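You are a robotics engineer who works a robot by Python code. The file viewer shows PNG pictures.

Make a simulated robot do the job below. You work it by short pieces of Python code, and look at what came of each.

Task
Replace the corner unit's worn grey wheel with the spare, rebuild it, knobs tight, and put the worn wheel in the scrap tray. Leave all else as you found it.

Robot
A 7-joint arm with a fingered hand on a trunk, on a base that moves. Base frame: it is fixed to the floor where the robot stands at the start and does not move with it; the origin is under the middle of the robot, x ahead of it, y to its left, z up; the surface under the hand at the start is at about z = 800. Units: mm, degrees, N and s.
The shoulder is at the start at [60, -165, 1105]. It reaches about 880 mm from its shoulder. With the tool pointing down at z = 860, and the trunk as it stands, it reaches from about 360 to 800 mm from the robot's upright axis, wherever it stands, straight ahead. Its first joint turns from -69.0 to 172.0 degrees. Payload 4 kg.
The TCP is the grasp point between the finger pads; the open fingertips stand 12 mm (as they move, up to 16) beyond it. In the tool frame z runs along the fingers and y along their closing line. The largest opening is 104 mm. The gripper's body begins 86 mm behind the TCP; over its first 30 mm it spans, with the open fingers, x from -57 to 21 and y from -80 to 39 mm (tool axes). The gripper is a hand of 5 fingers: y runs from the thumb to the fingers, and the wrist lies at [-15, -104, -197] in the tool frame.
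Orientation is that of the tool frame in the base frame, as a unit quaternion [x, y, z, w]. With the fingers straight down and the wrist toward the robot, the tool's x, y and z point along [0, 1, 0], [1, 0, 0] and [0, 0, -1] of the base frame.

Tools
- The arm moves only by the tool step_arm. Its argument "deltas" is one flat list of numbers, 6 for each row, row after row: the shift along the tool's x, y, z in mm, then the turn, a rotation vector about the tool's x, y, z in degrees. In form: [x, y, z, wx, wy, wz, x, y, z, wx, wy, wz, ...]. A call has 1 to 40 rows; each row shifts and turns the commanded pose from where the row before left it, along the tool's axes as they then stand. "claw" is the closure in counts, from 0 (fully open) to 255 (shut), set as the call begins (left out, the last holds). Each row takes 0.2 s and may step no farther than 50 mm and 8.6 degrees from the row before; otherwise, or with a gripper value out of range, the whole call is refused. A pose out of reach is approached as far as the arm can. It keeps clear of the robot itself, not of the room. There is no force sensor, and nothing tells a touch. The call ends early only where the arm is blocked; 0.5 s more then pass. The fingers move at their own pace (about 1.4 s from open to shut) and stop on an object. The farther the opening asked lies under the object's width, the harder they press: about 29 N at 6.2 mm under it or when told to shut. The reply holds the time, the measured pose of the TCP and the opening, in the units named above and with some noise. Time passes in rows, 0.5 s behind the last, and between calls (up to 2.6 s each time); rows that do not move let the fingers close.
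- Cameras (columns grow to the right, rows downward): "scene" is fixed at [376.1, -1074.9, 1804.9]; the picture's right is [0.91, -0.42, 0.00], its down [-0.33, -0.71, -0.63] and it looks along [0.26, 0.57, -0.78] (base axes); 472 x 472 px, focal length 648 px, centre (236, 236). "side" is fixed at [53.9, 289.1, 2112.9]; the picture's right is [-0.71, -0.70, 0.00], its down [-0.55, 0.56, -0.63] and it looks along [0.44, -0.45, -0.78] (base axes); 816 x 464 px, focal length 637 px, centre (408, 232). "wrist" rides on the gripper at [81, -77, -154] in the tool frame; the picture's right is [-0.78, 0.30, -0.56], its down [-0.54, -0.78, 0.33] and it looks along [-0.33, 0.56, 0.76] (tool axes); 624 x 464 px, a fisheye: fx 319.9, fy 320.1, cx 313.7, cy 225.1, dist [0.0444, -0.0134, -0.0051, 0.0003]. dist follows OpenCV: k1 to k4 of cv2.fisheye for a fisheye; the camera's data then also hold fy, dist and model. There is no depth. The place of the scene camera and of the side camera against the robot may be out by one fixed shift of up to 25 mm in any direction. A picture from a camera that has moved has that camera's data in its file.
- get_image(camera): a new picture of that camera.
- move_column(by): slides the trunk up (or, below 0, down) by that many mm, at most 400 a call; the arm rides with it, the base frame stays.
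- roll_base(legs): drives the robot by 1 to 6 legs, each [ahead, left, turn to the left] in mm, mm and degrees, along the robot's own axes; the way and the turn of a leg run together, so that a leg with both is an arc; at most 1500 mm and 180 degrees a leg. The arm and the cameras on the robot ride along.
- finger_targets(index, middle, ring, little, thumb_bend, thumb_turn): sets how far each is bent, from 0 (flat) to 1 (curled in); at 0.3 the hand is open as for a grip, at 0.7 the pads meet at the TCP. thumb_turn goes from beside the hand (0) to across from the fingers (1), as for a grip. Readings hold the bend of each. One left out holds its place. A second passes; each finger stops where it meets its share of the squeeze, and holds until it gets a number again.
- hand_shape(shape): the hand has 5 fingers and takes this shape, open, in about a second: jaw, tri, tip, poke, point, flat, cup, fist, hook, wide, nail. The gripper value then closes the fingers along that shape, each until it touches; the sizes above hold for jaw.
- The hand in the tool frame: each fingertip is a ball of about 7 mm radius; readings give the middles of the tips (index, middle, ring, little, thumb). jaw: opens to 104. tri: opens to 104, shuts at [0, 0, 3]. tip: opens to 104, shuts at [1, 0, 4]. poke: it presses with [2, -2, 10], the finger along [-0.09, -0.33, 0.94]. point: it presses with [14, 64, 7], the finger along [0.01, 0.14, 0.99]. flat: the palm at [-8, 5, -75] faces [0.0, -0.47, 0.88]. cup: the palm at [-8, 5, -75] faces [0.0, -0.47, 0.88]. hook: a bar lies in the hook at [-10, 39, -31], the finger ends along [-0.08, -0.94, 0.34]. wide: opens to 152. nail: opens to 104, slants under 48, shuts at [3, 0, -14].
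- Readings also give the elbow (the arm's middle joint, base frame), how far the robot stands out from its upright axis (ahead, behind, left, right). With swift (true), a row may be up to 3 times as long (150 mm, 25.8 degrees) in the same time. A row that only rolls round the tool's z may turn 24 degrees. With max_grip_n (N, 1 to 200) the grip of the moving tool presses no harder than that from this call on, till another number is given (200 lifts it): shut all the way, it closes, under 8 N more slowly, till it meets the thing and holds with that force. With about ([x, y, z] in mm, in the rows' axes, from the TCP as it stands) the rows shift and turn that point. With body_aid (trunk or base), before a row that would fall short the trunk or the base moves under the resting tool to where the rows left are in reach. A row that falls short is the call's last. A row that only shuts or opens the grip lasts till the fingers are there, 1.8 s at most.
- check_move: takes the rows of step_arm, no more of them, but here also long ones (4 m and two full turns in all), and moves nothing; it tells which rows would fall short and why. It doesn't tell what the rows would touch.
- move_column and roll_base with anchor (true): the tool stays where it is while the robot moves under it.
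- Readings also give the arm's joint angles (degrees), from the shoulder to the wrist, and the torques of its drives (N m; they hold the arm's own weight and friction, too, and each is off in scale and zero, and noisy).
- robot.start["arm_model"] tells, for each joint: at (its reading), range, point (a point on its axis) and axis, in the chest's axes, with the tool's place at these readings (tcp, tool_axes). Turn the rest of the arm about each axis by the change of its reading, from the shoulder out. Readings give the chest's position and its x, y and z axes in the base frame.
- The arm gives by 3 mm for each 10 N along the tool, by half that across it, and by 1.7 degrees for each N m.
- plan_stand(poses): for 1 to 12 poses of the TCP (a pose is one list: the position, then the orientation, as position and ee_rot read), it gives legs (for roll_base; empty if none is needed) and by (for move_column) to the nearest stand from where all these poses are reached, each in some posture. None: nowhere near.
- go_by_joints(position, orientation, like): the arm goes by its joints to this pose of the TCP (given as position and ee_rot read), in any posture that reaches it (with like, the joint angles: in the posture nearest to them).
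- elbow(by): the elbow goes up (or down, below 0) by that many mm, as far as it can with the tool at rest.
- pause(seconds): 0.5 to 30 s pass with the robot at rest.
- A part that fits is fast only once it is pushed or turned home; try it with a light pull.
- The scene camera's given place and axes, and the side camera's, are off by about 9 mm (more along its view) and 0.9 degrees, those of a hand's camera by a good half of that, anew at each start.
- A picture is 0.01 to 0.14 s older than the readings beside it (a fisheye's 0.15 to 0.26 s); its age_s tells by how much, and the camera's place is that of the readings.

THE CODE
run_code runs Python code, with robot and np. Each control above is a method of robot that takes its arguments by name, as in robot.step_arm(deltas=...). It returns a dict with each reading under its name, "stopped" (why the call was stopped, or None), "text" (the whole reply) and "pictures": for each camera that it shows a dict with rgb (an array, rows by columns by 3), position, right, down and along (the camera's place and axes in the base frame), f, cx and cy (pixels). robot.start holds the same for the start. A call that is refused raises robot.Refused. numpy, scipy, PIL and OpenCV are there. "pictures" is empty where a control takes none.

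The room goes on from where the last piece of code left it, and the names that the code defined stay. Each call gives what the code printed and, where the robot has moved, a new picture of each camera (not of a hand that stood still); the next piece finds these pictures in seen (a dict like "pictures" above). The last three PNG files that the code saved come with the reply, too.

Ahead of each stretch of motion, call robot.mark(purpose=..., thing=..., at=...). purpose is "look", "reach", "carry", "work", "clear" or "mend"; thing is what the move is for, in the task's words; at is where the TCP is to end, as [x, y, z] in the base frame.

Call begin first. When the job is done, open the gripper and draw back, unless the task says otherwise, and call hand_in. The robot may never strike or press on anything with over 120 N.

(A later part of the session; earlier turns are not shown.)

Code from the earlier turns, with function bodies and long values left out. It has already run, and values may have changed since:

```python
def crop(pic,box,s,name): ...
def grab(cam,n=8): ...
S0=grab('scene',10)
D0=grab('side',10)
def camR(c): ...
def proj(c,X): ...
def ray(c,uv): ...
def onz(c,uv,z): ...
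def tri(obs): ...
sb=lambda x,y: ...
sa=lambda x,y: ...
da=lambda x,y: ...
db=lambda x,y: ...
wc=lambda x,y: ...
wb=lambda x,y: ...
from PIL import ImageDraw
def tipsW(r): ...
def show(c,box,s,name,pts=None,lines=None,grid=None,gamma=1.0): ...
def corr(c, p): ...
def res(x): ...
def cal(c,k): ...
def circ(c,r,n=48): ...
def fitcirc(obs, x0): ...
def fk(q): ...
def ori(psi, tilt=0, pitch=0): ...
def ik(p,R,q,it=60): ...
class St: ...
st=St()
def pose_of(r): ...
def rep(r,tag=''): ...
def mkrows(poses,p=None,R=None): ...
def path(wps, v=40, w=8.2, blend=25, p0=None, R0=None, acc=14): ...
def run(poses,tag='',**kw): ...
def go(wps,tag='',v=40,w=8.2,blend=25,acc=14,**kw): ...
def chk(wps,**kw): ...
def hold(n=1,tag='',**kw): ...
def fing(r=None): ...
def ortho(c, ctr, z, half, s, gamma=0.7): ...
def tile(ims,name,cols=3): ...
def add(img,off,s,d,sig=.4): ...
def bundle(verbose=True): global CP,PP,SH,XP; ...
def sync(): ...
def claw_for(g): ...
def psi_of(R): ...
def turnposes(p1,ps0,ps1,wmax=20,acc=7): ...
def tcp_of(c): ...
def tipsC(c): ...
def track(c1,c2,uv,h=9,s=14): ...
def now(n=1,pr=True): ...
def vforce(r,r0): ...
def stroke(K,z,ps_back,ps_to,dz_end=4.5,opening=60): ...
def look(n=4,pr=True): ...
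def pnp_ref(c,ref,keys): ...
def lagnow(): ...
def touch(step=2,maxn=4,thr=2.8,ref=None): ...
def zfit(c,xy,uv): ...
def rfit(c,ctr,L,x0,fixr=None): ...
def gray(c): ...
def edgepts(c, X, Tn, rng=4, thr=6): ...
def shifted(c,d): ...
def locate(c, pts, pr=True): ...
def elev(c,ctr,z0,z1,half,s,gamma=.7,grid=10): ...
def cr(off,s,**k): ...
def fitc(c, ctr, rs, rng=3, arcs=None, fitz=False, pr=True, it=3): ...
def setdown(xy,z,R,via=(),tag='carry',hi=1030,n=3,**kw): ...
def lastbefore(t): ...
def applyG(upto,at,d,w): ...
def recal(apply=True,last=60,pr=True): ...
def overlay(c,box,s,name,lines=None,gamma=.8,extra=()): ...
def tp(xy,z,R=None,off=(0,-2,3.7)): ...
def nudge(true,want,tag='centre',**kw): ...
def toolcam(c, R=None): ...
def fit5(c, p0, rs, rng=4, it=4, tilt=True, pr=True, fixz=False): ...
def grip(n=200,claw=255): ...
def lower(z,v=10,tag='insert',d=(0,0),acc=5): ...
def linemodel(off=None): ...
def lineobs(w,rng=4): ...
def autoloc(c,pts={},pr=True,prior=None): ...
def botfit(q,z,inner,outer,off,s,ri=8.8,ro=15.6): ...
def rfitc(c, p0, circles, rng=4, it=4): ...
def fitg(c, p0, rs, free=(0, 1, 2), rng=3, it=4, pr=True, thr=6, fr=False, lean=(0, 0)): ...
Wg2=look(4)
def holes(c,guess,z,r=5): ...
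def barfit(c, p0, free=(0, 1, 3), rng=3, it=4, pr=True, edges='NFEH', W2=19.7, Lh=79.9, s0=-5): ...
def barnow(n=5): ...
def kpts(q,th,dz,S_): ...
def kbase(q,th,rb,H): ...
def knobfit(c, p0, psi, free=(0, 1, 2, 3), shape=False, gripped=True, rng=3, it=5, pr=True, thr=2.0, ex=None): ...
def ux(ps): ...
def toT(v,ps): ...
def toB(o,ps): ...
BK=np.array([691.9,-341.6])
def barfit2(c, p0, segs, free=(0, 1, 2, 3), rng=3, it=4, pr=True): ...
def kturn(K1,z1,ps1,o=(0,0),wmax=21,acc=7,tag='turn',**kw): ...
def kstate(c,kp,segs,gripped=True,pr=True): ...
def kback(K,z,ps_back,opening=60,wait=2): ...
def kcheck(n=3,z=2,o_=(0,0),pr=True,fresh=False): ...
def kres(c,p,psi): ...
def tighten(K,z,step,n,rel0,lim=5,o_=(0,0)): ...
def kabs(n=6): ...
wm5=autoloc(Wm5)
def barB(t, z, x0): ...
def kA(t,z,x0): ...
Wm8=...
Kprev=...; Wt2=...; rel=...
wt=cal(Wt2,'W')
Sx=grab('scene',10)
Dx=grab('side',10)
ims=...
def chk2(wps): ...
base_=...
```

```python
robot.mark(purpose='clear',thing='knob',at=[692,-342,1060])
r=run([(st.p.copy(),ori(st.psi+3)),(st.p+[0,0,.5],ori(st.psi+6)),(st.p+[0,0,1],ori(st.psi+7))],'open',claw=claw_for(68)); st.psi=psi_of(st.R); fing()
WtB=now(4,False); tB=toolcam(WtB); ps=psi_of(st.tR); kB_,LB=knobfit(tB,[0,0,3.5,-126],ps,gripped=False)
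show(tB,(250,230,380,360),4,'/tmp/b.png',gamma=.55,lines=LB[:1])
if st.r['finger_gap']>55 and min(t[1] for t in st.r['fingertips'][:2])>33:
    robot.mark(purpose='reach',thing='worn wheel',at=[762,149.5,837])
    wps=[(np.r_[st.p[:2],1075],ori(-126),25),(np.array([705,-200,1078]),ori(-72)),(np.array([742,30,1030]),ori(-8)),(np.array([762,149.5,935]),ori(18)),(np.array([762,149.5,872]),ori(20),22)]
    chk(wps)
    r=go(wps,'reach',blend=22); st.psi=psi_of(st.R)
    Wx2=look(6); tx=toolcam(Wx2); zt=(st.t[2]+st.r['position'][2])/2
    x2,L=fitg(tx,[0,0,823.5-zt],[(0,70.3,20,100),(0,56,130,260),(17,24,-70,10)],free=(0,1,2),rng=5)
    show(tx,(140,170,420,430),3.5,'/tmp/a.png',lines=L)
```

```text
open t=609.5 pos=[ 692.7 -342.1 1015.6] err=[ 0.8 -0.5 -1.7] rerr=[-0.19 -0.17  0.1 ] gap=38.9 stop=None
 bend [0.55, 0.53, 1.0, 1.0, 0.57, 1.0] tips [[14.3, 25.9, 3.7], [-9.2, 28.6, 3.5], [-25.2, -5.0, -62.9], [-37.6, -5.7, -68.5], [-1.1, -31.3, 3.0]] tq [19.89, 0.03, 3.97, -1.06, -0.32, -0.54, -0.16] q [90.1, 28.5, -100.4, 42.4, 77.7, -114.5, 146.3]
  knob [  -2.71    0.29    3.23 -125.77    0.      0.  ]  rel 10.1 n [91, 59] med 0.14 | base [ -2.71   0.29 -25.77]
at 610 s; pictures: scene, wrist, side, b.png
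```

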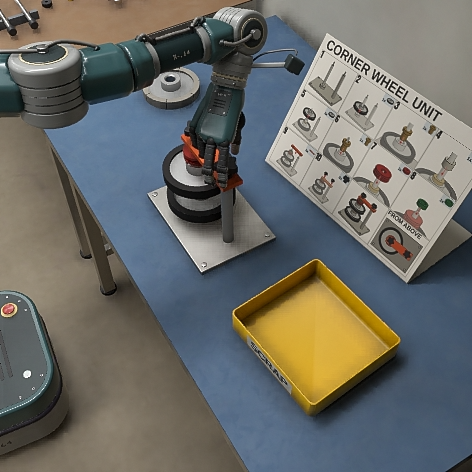

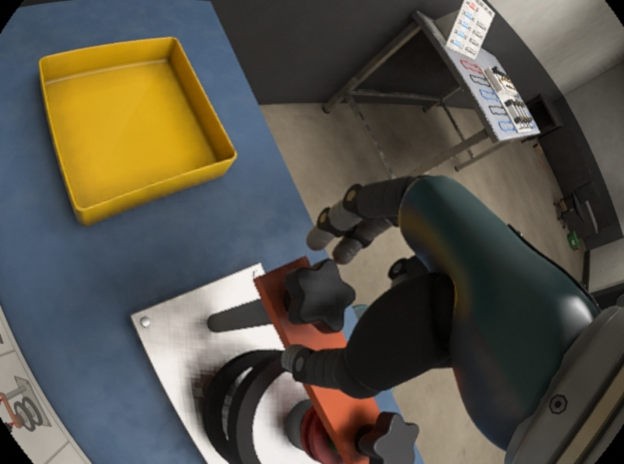

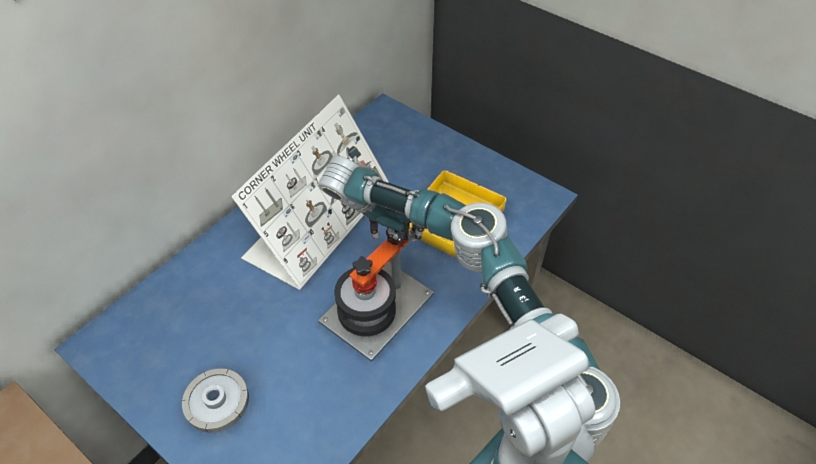

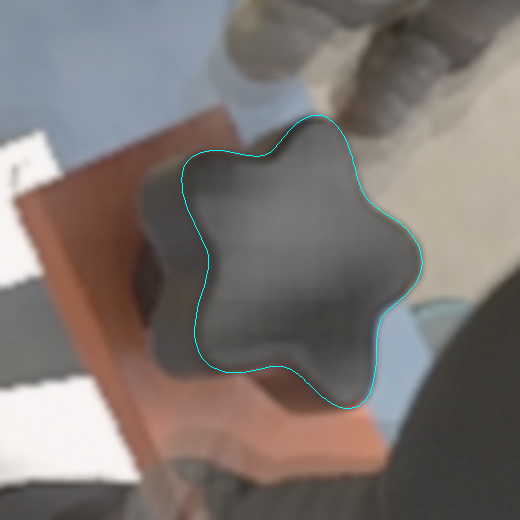

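```python
robot.mark(purpose='reach',thing='worn wheel',at=[762,149.5,837])
wps=[(np.r_[st.p[:2],1075],ori(-129),25),(np.array([705,-200,1078]),ori(-72)),(np.array([742,30,1030]),ori(-8)),(np.array([762,149.5,935]),ori(18)),(np.array([762,149.5,872]),ori(20),22)]
chk(wps)
r=go(wps,'reach',blend=22); st.psi=psi_of(st.R); fing()
Wx2=look(6); tx=toolcam(Wx2); zt=(st.t[2]+st.r['position'][2])/2
x2,L=fitg(tx,[0,0,823.5-zt],[(0,70.3,20,100),(0,56,130,260),(17,24,-70,10)],free=(0,1,2),rng=5)
show(tx,(140,170,420,430),3.5,'/tmp/a.png',lines=L)
```

```text
25 every row is in reach
fingertips at the last pose, as now bent (base frame): [[796.0, 174.0, 867.0], [802.0, 156.0, 867.0], [764.0, 125.0, 929.0], [767.0, 113.0, 935.0], [721.0, 136.0, 868.0]]
reach t=615.5 pos=[760.8 152.5 873. ] err=[-1.2  3.   1. ] rerr=[-0.23 -0.12  0.04] gap=68.2 stop=None
 bend [0.44, 0.44, 0.95, 0.96, 0.44, 0.99] tips [[8.9, 41.2, 3.9], [-8.5, 40.5, 4.5], [-25.2, -7.7, -55.0], [-35.9, -7.9, -62.2], [0.5, -41.5, 2.9]] tq [20.31, -1.9, 5.54, 0.77, -0.28, 0.66, -0.13] q [75.1, -3.8, -99.5, 45.4, 57.9, -44.1, 45.8]
  look read-cmd [-1.1  3.5  1.1] cam-cmd [-2.5   2.89  1.8 ] rot [-0.25 -0.04  0.03]
  fitg [  1.91  -2.91 -50.6    0.     0.  ]  n [19, 24, 16] med 0.23
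at 616 s; pictures: scene, wrist, side, a.png
```

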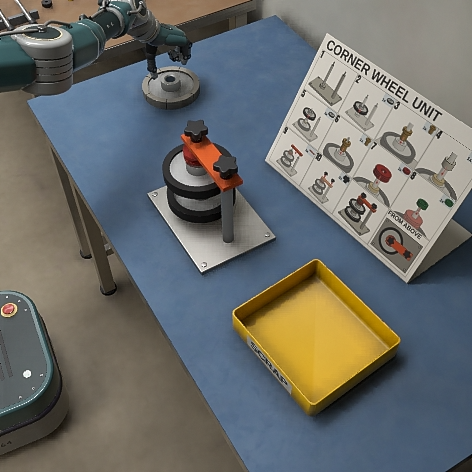

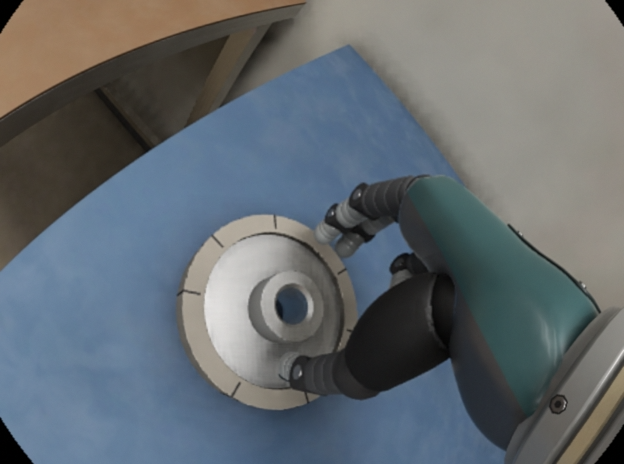

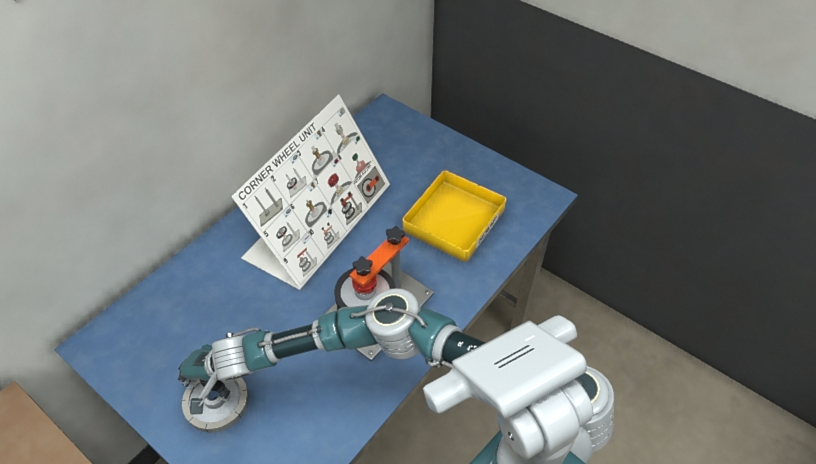

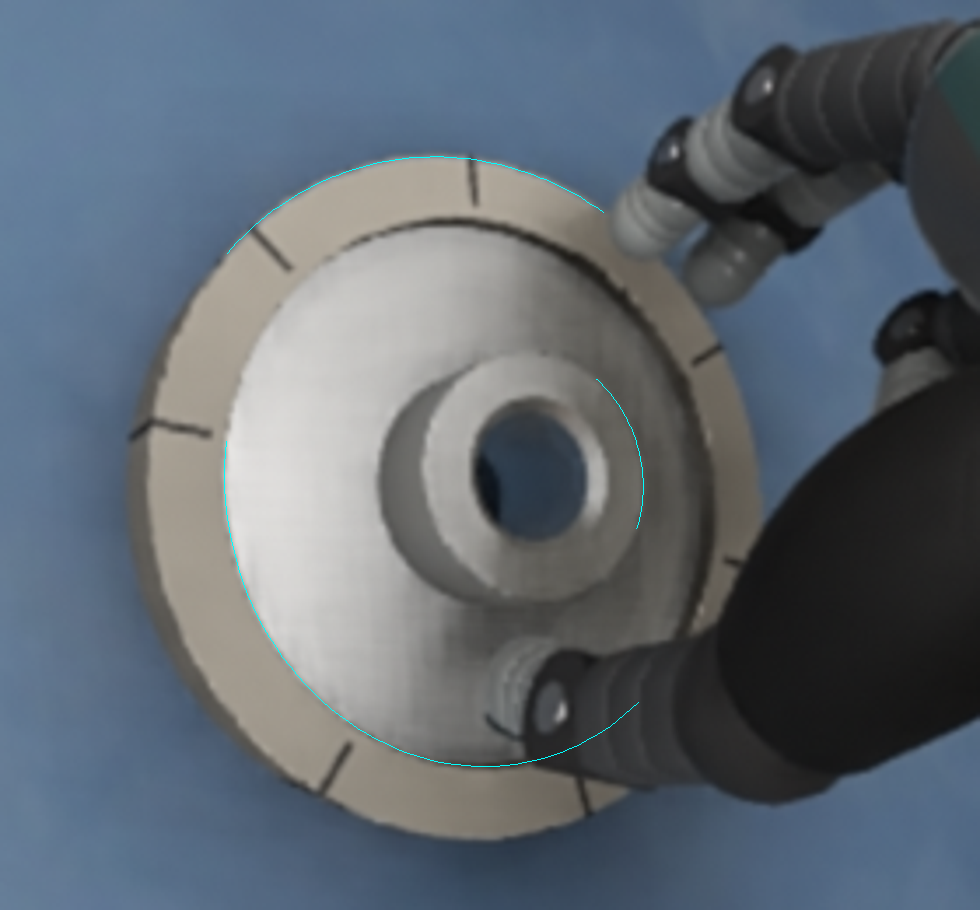

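```python
d=x2[:2]-toB([.3,-1],20); print(d)
r=go([(st.p+[*d,-14],st.R,14),(st.p+[*d,-35.5],st.R,12)],'reach',acc=6,blend=6)
Wx3=look(4); tx=toolcam(Wx3)
CW=[(0,70.3,50,100),(0,56,130,250),(0,70.3,130,230)]
x3,L=fitg(tx,[-1,0,-15],CW,free=(0,1,2),rng=4); print(toT(x3,20))
if abs(x3[2]+15)<2.6 and np.linalg.norm(toT(x3,20)-[.3,-1])<3:
    r=grip(200)
Wx4=now(3); x4,L=fitg(toolcam(Wx4),x3[:3],CW,free=(0,1,2),rng=4)
show(toolcam(Wx4),(140,170,420,430),3,'/tmp/a.png',lines=L)
```

```text
[ 2.95 -2.85]
reach t=618.2 pos=[763.4 148.1 837.1] err=[-1.55  1.45  0.6 ] rerr=[-0.13 -0.19  0.04] gap=68.2 stop=None
  look read-cmd [-1.55  1.65  0.6 ] cam-cmd [-3.13  0.52  1.12] rot [-0.13 -0.06  0.  ]
  fitg [ -0.55   2.45 -14.41   0.     0.  ]  n [12, 22, 25] med 0.17
[2.49 0.32]
grip t=620.2 pos=[763.3 148.3 836.8] err=[-1.65  1.65  0.3 ] rerr=[-0.32 -0.06  0.04] gap=39.3 stop=None
grip t=621.2 pos=[763.7 148.3 836.9] err=[-1.25  1.65  0.4 ] rerr=[-0.25  0.04  0.04] gap=34.2 stop=None
 bend [0.55, 0.57, 1.0, 1.0, 0.56, 1.0] tips [[8.5, 25.5, 3.9], [-9.5, 24.6, 3.6], [-24.7, -6.2, -63.4], [-36.4, -6.8, -69.5], [-0.5, -27.6, 2.6]] tq [20.06, -2.38, 4.35, 0.91, -0.3, 0.63, -0.09] q [69.9, -6.1, -96.0, 38.1, 55.3, -40.9, 41.1]
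  true [762.13 147.25 837.44] true-cmd [-2.81  0.6   0.94] rot [-0.15 -0.    0.08]
  fitg [ -0.91   2.4  -13.98   0.     0.  ]  n [12, 29, 25] med 0.26
at 621 s; pictures: scene, wrist, side, a.png
```

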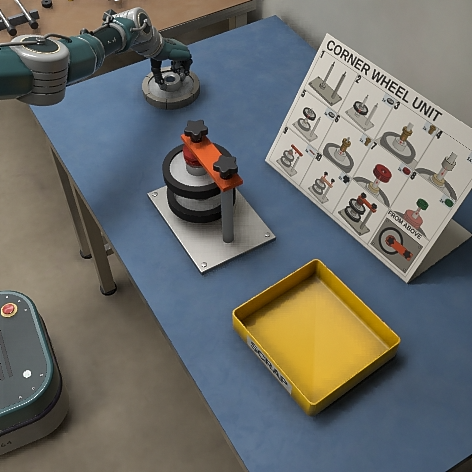

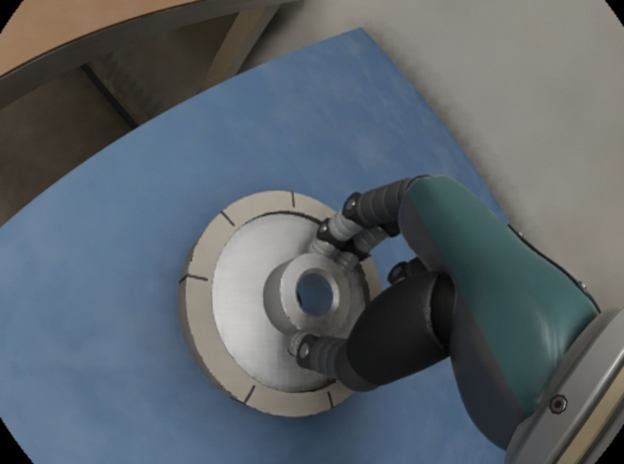

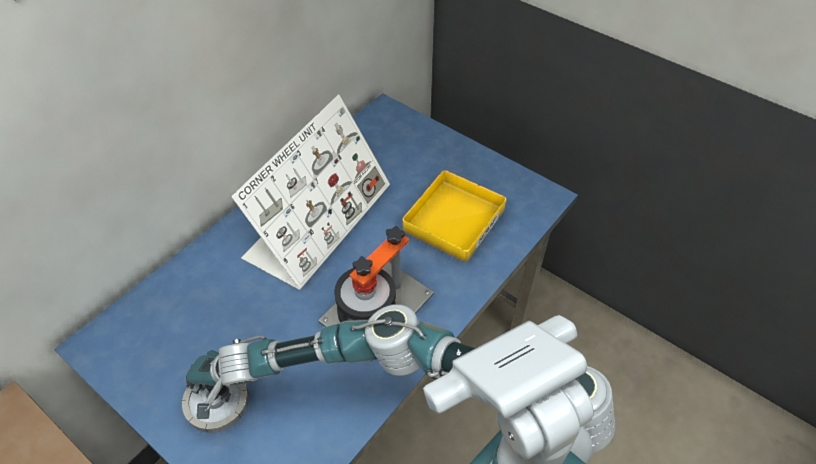

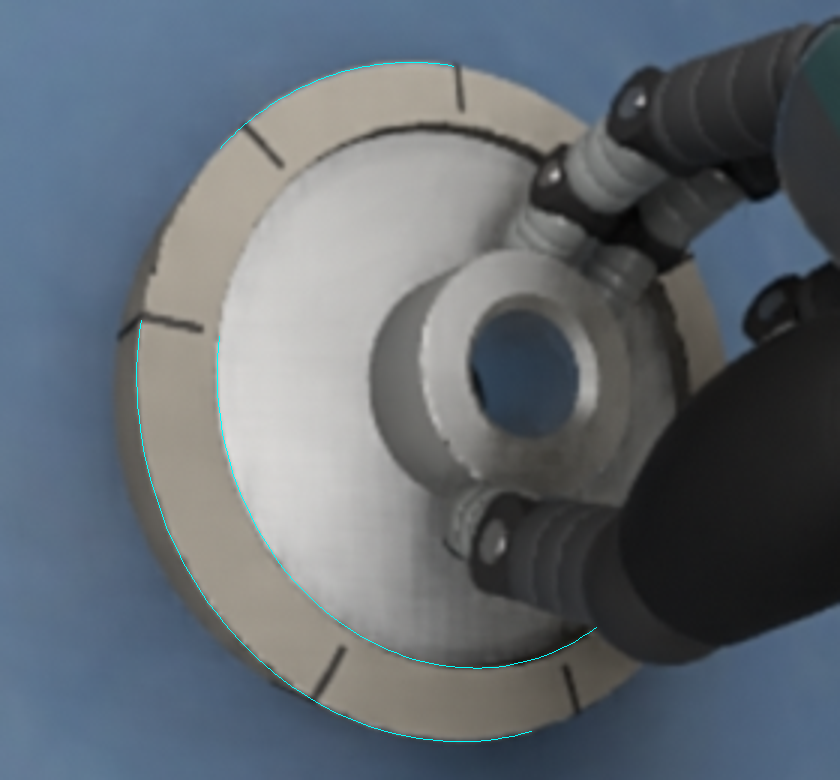

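```python
robot.mark(purpose='carry',thing='worn wheel',at=[724,-591,840])
r=go([(np.r_[st.p[:2],885],st.R,18)],'lift',acc=8); fing()
c=now(2,False); x5,L=fitg(toolcam(c),x4[:3],CW,free=(0,1,2),rng=4)
if abs(x5[2]-x4[2])<3:
    wps=[(np.array([757,125,985]),ori(18),32),(np.array([735,-60,1096]),ori(6)),(np.array([722,-455,1096]),ori(-24)),(np.array([724,-591,1010]),ori(-36)),(np.array([724,-591,905]),ori(-37),25)]
    chk(wps)
    r=go(wps,'carry',blend=25,acc=11); st.psi=psi_of(st.R); fing()
    Wx6=look(6); tx=toolcam(Wx6); ps=psi_of(st.tR)
    CW2=[(k[0],k[1],k[2]-57,k[3]-57) for k in CW]
    x6,L=fitg(tx,[*toB(toT(x5,20),ps),x5[2]],CW2,free=(0,1,2),rng=4)
    T6=tcp_of(Wx6)[0]; im=ortho(cal(Wx6,'W'),(T6+x6[:3])[:2],846,160,2.5); dr=ImageDraw.Draw(im); dr.ellipse([400-176,400-176,400+176,400+176],outline=(0,255,255)); im.save('/tmp/a.png')
```

```text
lift t=622.7 pos=[763.2 147.9 884.2] err=[-1.75  1.25 -0.8 ] rerr=[-0.32 -0.06 -0.05] gap=32.6 stop=None
 bend [0.55, 0.57, 1.0, 1.0, 0.55, 1.0] tips [[10.1, 26.2, 4.2], [-9.3, 24.6, 4.6], [-26.0, -4.4, -66.2], [-37.5, -5.9, -70.9], [1.6, -28.3, 3.0]] tq [23.59, -1.72, 6.81, 1.62, -0.65, 1.0, -0.09] q [74.1, -2.1, -94.2, 47.6, 54.5, -47.0, 44.1]
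  fitg [ -1.08   2.51 -15.82   0.     0.  ]  n [12, 29, 25] med 0.34
29 every row is in reach
fingertips at the last pose, as now bent (base frame): [[753.0, -598.0, 901.0], [739.0, -613.0, 901.0], [707.0, -609.0, 971.0], [700.0, -617.0, 976.0], [704.0, -573.0, 902.0]]
carry t=629.0 pos=[ 726.4 -591.5  903.1] err=[ 2.4 -0.5 -1.9] rerr=[-0.21 -0.1   0.34] gap=32.0 stop=None
 bend [0.55, 0.58, 1.0, 1.0, 0.55, 1.0] tips [[9.2, 26.0, 4.3], [-8.0, 22.5, 4.3], [-26.0, -4.4, -66.2], [-37.5, -5.9, -70.9], [1.6, -28.3, 3.0]] tq [18.86, 5.65, 5.91, 0.6, -0.2, 1.29, -0.05] q [70.3, 52.8, -82.7, 35.8, 72.1, -40.9, 28.9]
  look read-cmd [ 1.7 -1.7 -3.6] cam-cmd [ 1.3  -1.86 -1.87] rot [-0.16 -0.09  0.42]
  fitg [  1.44   2.91 -15.     0.     0.  ]  n [12, 28, 24] med 0.32
at 630 s; pictures: scene, wrist, side, a.png
```

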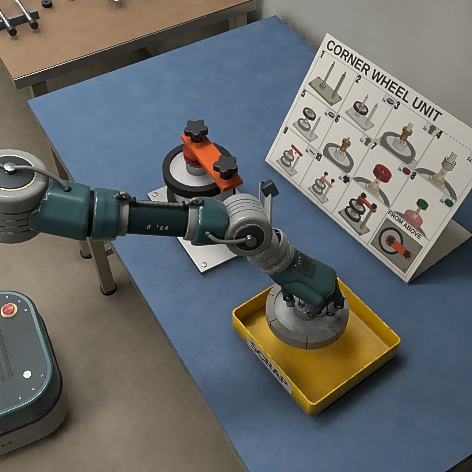

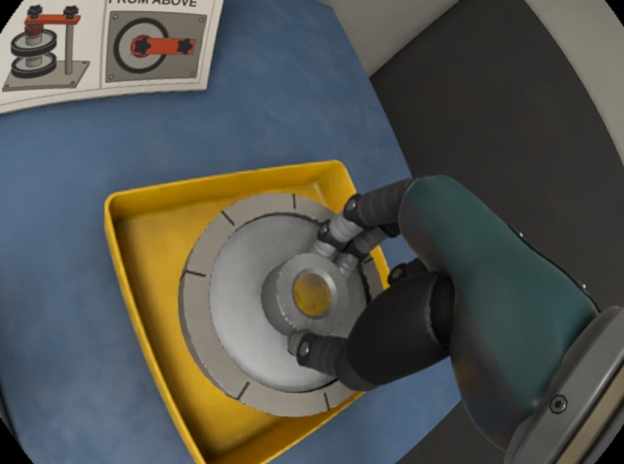

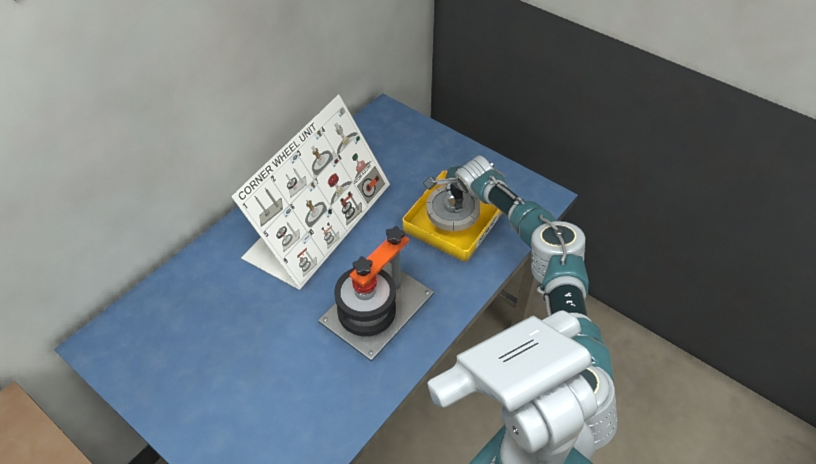

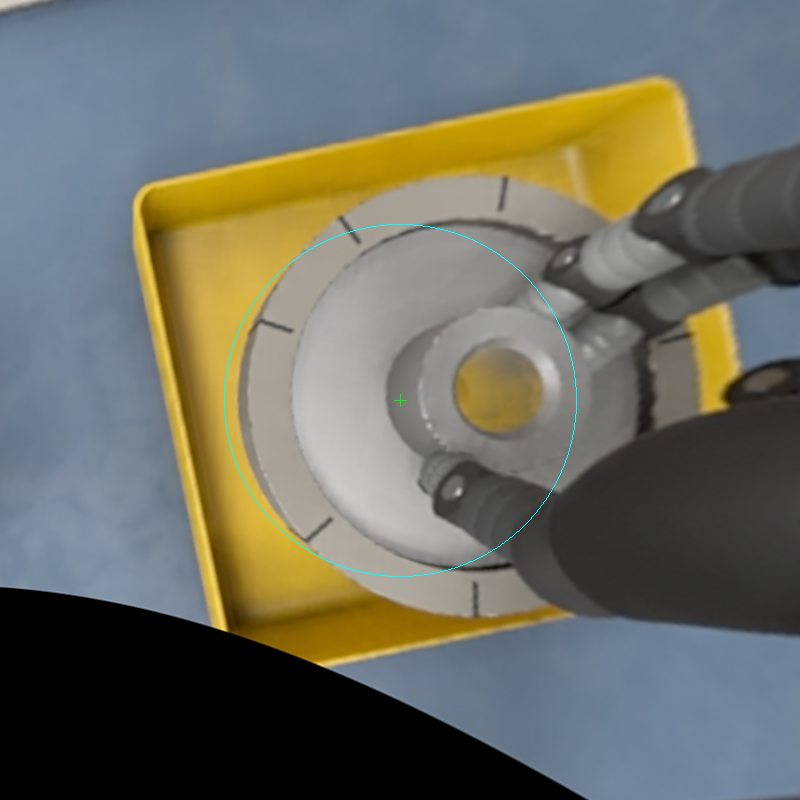

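```python
ref=st.r
r=go([(np.r_[st.p[:2]+[-.5,0],860],st.R,16),(np.r_[st.p[:2]+[-.5,0],846],st.R,6)],'lower',acc=6,blend=4); f=vforce(r,ref)[1]; print('  f',f)
if f[2]>-4 and not r['stopped']: print(touch(2,4,thr=3.5))
fing(); c=now(3); x7,L=fitg(toolcam(c),x6[:3],CW2,free=(0,1,2),rng=4); print('wheel bottom',st.t[2]+x7[2]-22.5)
```

```text
lower t=631.6 pos=[ 727.4 -595.7  843.5] err=[ 3.9 -4.7 -2.5] rerr=[-0.15 -0.2   0.34] gap=31.6 stop=None
  f [-0.61  0.31  1.55]
touch t=632.3 pos=[ 727.6 -593.4  841.8] err=[ 4.1 -2.4 -2.2] rerr=[-0.15 -0.2   0.34] gap=31.6 stop=None
   f [ 1.03 -0.93 -2.53]
touch t=632.7 pos=[ 728.1 -594.4  842. ] err=[ 4.6 -3.4  0. ] rerr=[-0.1  -0.31  0.49] gap=31.6 stop=None
   f [-0.88 -0.09 -5.03]
True
 bend [0.55, 0.57, 1.0, 1.0, 0.57, 1.0] tips [[9.2, 26.0, 4.3], [-9.0, 24.1, 3.6], [-26.0, -4.4, -66.2], [-37.5, -5.9, -70.9], [-1.4, -28.7, 3.4]] tq [17.02, 6.96, 1.81, 0.22, -0.14, 0.58, -0.15] q [64.8, 41.0, -75.8, 13.5, 80.5, -34.0, 12.1]
  true [ 727.92 -593.53  841.64] true-cmd [ 4.42 -2.53 -0.36] rot [-0.05 -0.2   0.53]
  fitg [  1.89   2.62 -14.82   0.     0.  ]  n [12, 29, 25] med 0.28
wheel bottom 804.3258213398192
at 633 s; pictures: scene, wrist, side
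```

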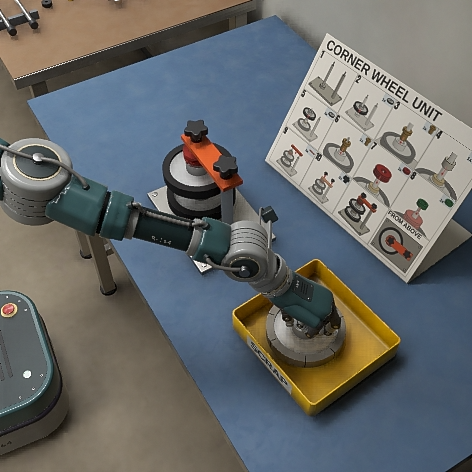

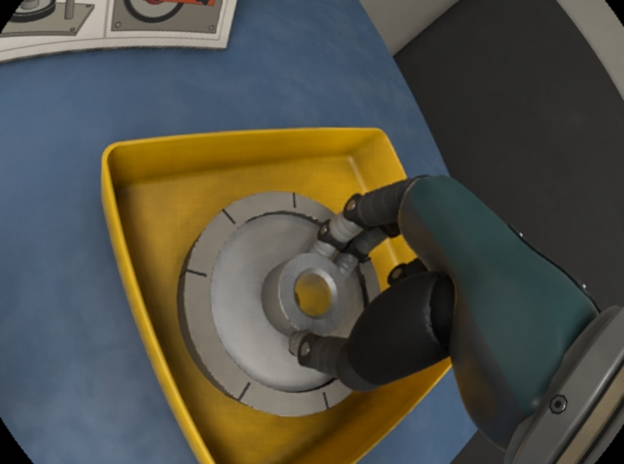

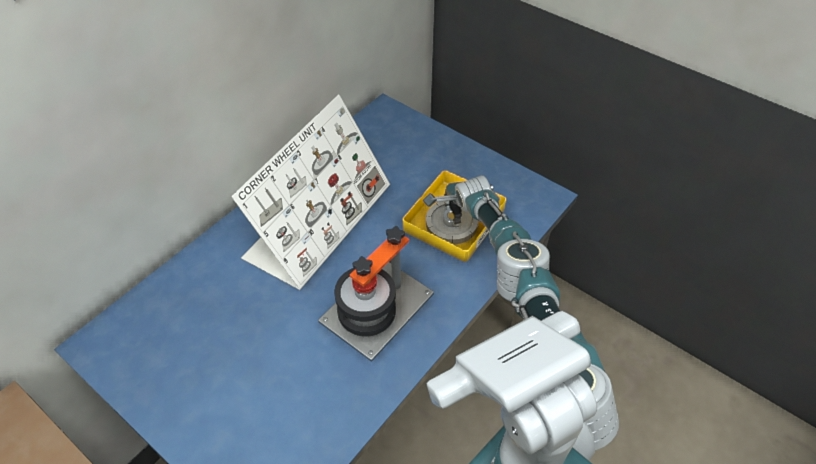

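```python
robot.mark(purpose='clear',thing='worn wheel',at=[500,-420,1060])
r=run([(st.p.copy(),st.R)]*3+[(st.p+[0,0,1],st.R)],'open',claw=claw_for(80)); fing()
if r['finger_gap']<62: r=hold(1,'open')
wps=[(np.r_[st.p[:2],950],st.R,24),(np.array([610,-520,1045]),ori(-27)),(np.array([500,-420,1060]),ori(-18))]
chk(wps)
r=go(wps,'clear',blend=25); fing()
Wf=look(6); Sf=grab('scene',10); Df=grab('side',10)
tile([show(S0,(130,90,410,430),3,'/tmp/x.png'),show(Sf,(130,90,410,430),3,'/tmp/x.png')],'/tmp/a.png',2)
tile([show(D0,(230,90,540,380),3,'/tmp/x.png'),show(Df,(230,90,540,380),3,'/tmp/x.png')],'/tmp/b.png',2)
show(Wf,(0,0,624,464),2.5,'/tmp/c.png',gamma=.8)
```

```text
open t=635.0 pos=[ 726.9 -593.9  841.2] err=[ 3.4 -2.9 -1.8] rerr=[-0.05 -0.15  0.34] gap=79.5 stop=None
 bend [0.39, 0.39, 0.95, 0.96, 0.39, 0.98] tips [[8.8, 46.4, 4.5], [-9.1, 47.8, 4.3], [-25.6, -6.9, -55.0], [-36.1, -8.9, -61.8], [0.4, -47.4, 3.1]] tq [17.48, 6.65, 1.51, 0.31, -0.02, 0.8, -0.07] q [65.0, 39.4, -74.7, 10.3, 81.7, -33.9, 9.2]
15 every row is in reach
fingertips at the last pose, as now bent (base frame): [[548.0, -426.0, 1055.0], [543.0, -443.0, 1055.0], [487.0, -442.0, 1114.0], [481.0, -452.0, 1121.0], [455.0, -406.0, 1056.0]]
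clear t=639.1 pos=[ 501.8 -418.2 1057.9] err=[ 1.8  1.8 -2.1] rerr=[ 0.02 -0.41  0.02] gap=79.5 stop=None
 bend [0.39, 0.39, 0.95, 0.96, 0.39, 0.98] tips [[9.2, 47.6, 3.8], [-9.1, 47.8, 4.3], [-25.6, -6.9, -55.0], [-36.1, -8.9, -61.8], [0.4, -47.4, 3.1]] tq [5.04, 2.34, 7.17, 0.05, -0.57, 0.64, -0.12] q [80.9, 99.8, -81.3, 122.7, 64.2, -61.9, 48.2]
  look read-cmd [ 1.9  1.7 -2.4] cam-cmd [ 0.62 -0.82 -2.01] rot [-0.13 -0.19  0.06]
at 640 s; pictures: scene, wrist, side, x.png, b.png, c.png
```

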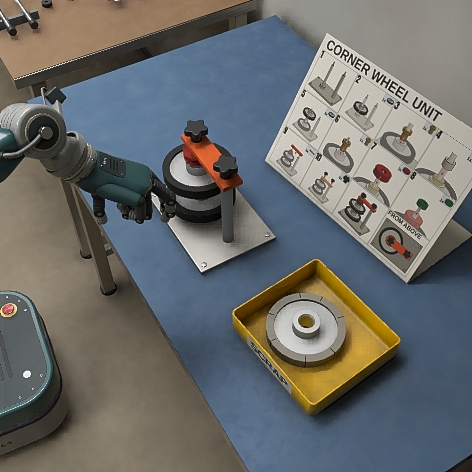

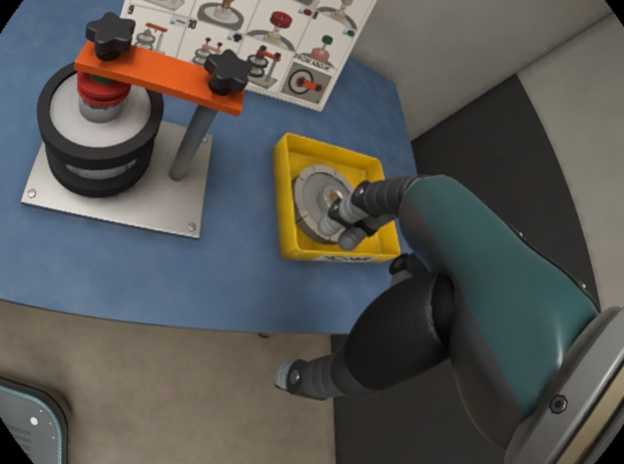

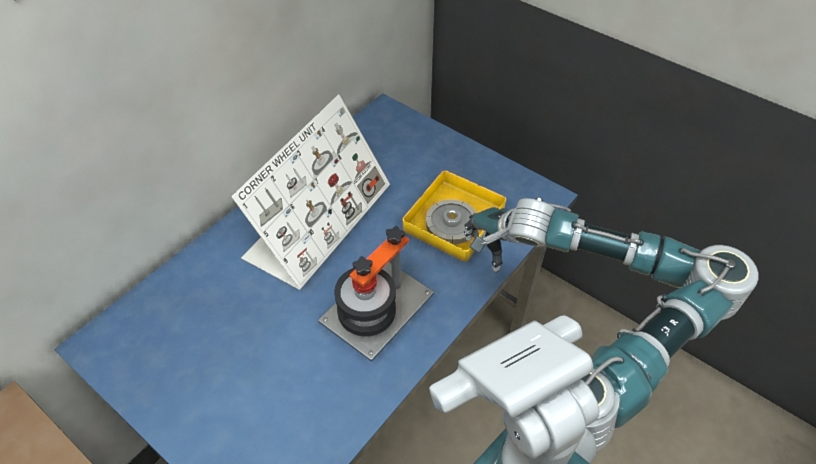

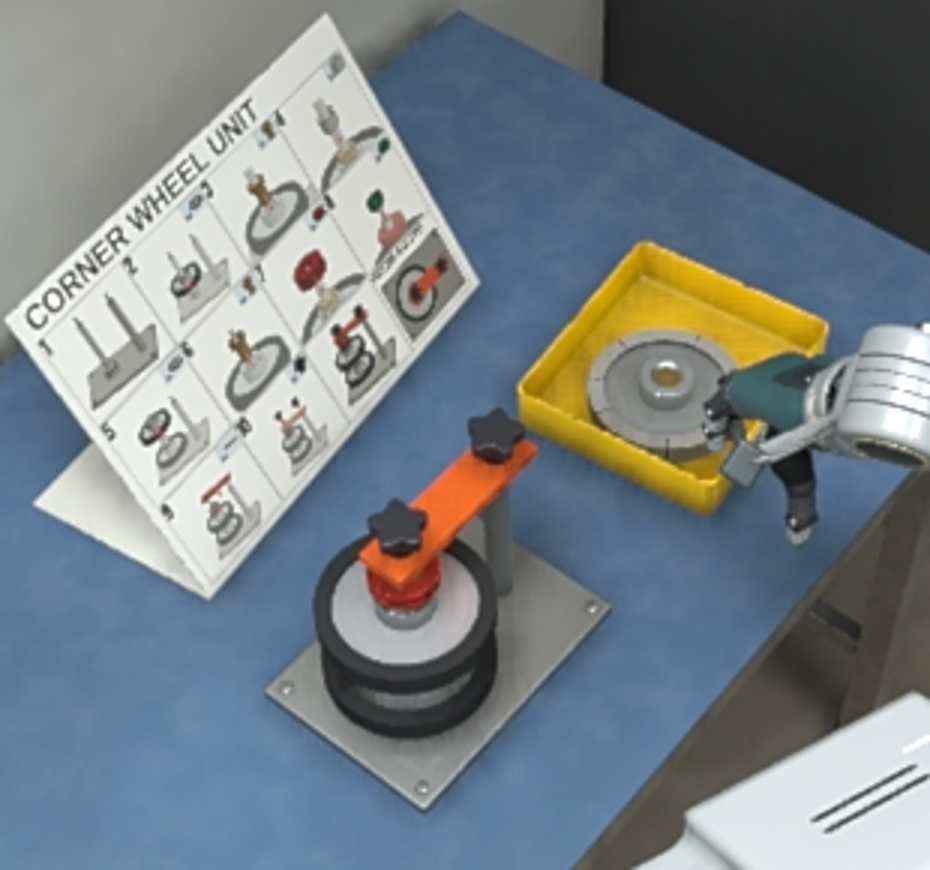

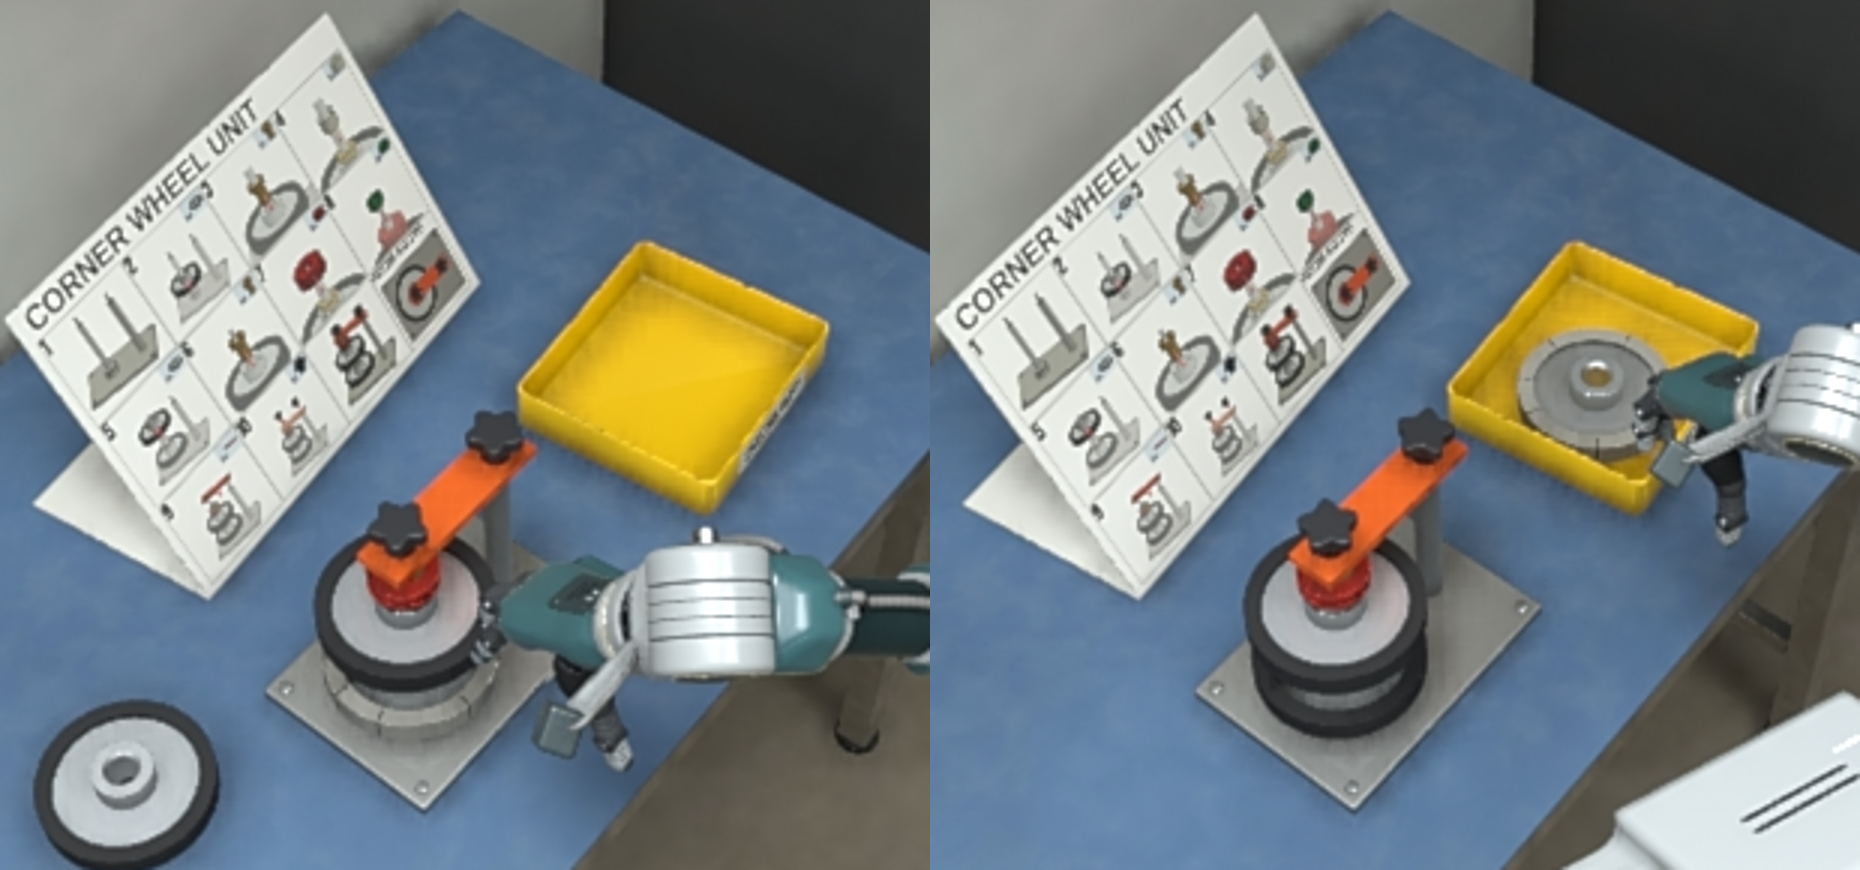

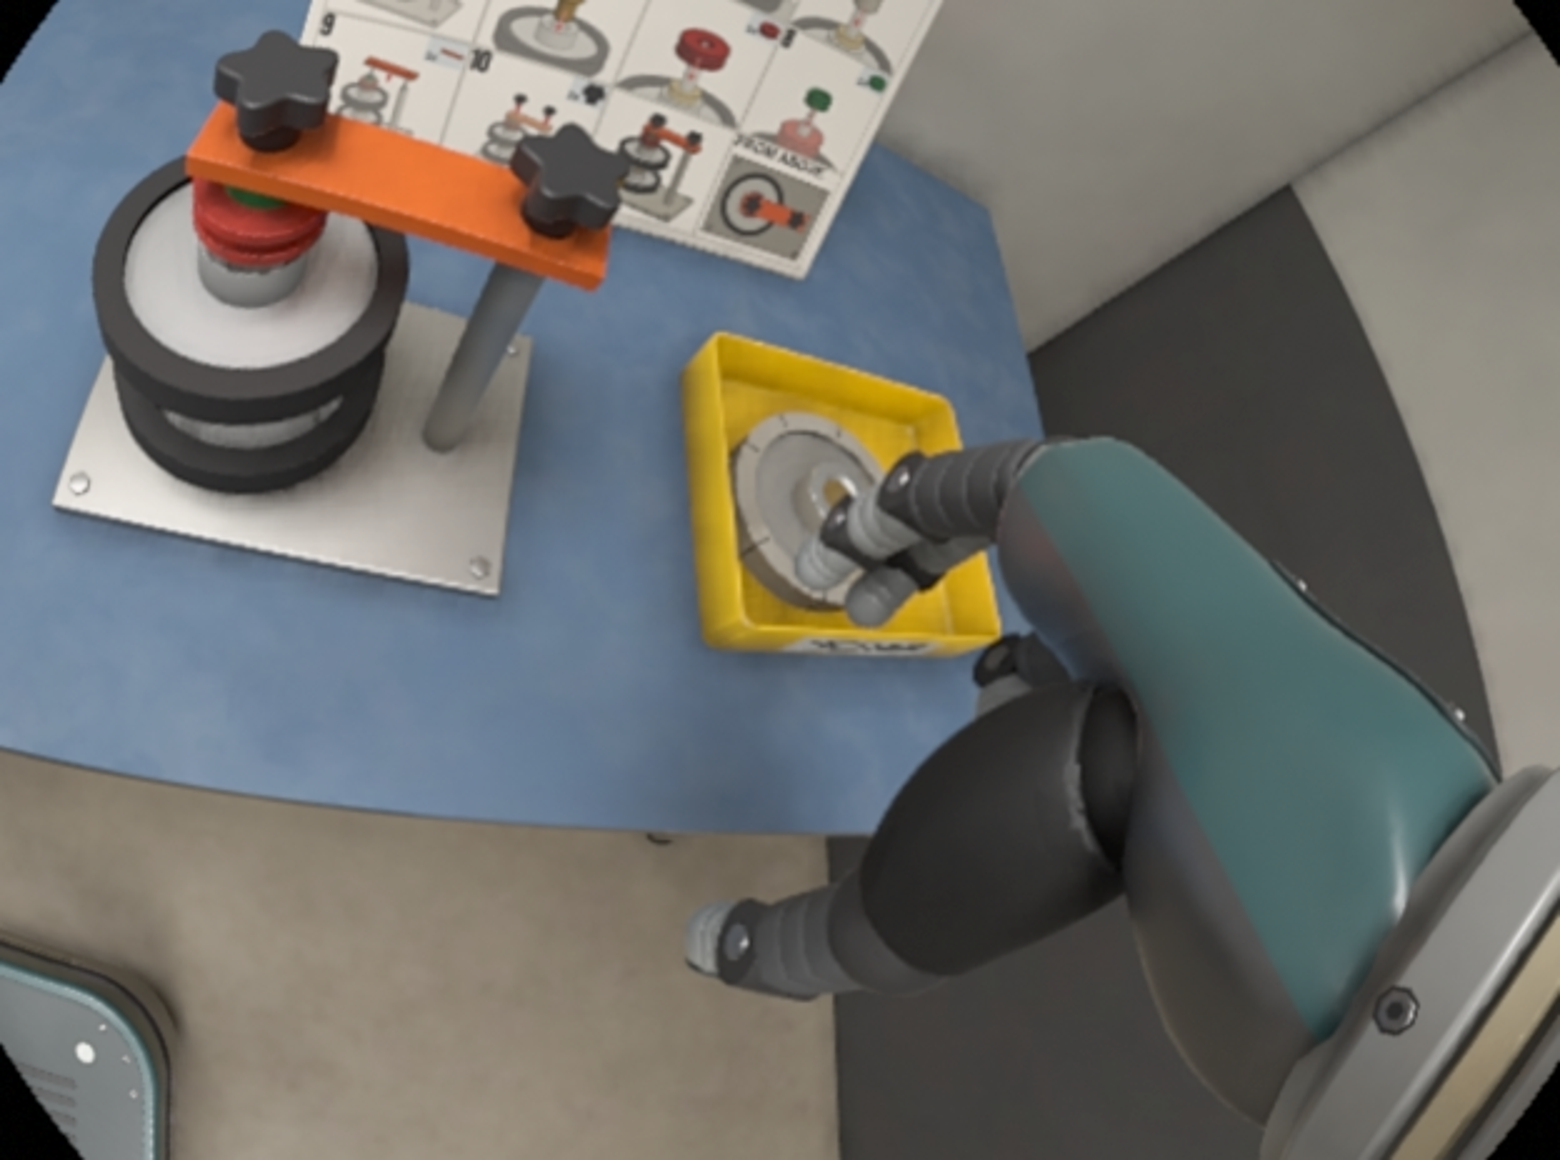

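```python
tile([show(S0,(150,105,285,280),6,'/tmp/x.png',gamma=.8),show(Sf,(150,105,285,280),6,'/tmp/x.png',gamma=.8)],'/tmp/a.png',2)
tile([show(S0,(0,0,472,472),1.8,'/tmp/x.png'),show(Sf,(0,0,472,472),1.8,'/tmp/x.png')],'/tmp/x.png',2)
```

```text
at 640 s; pictures: a.png, x.png
```

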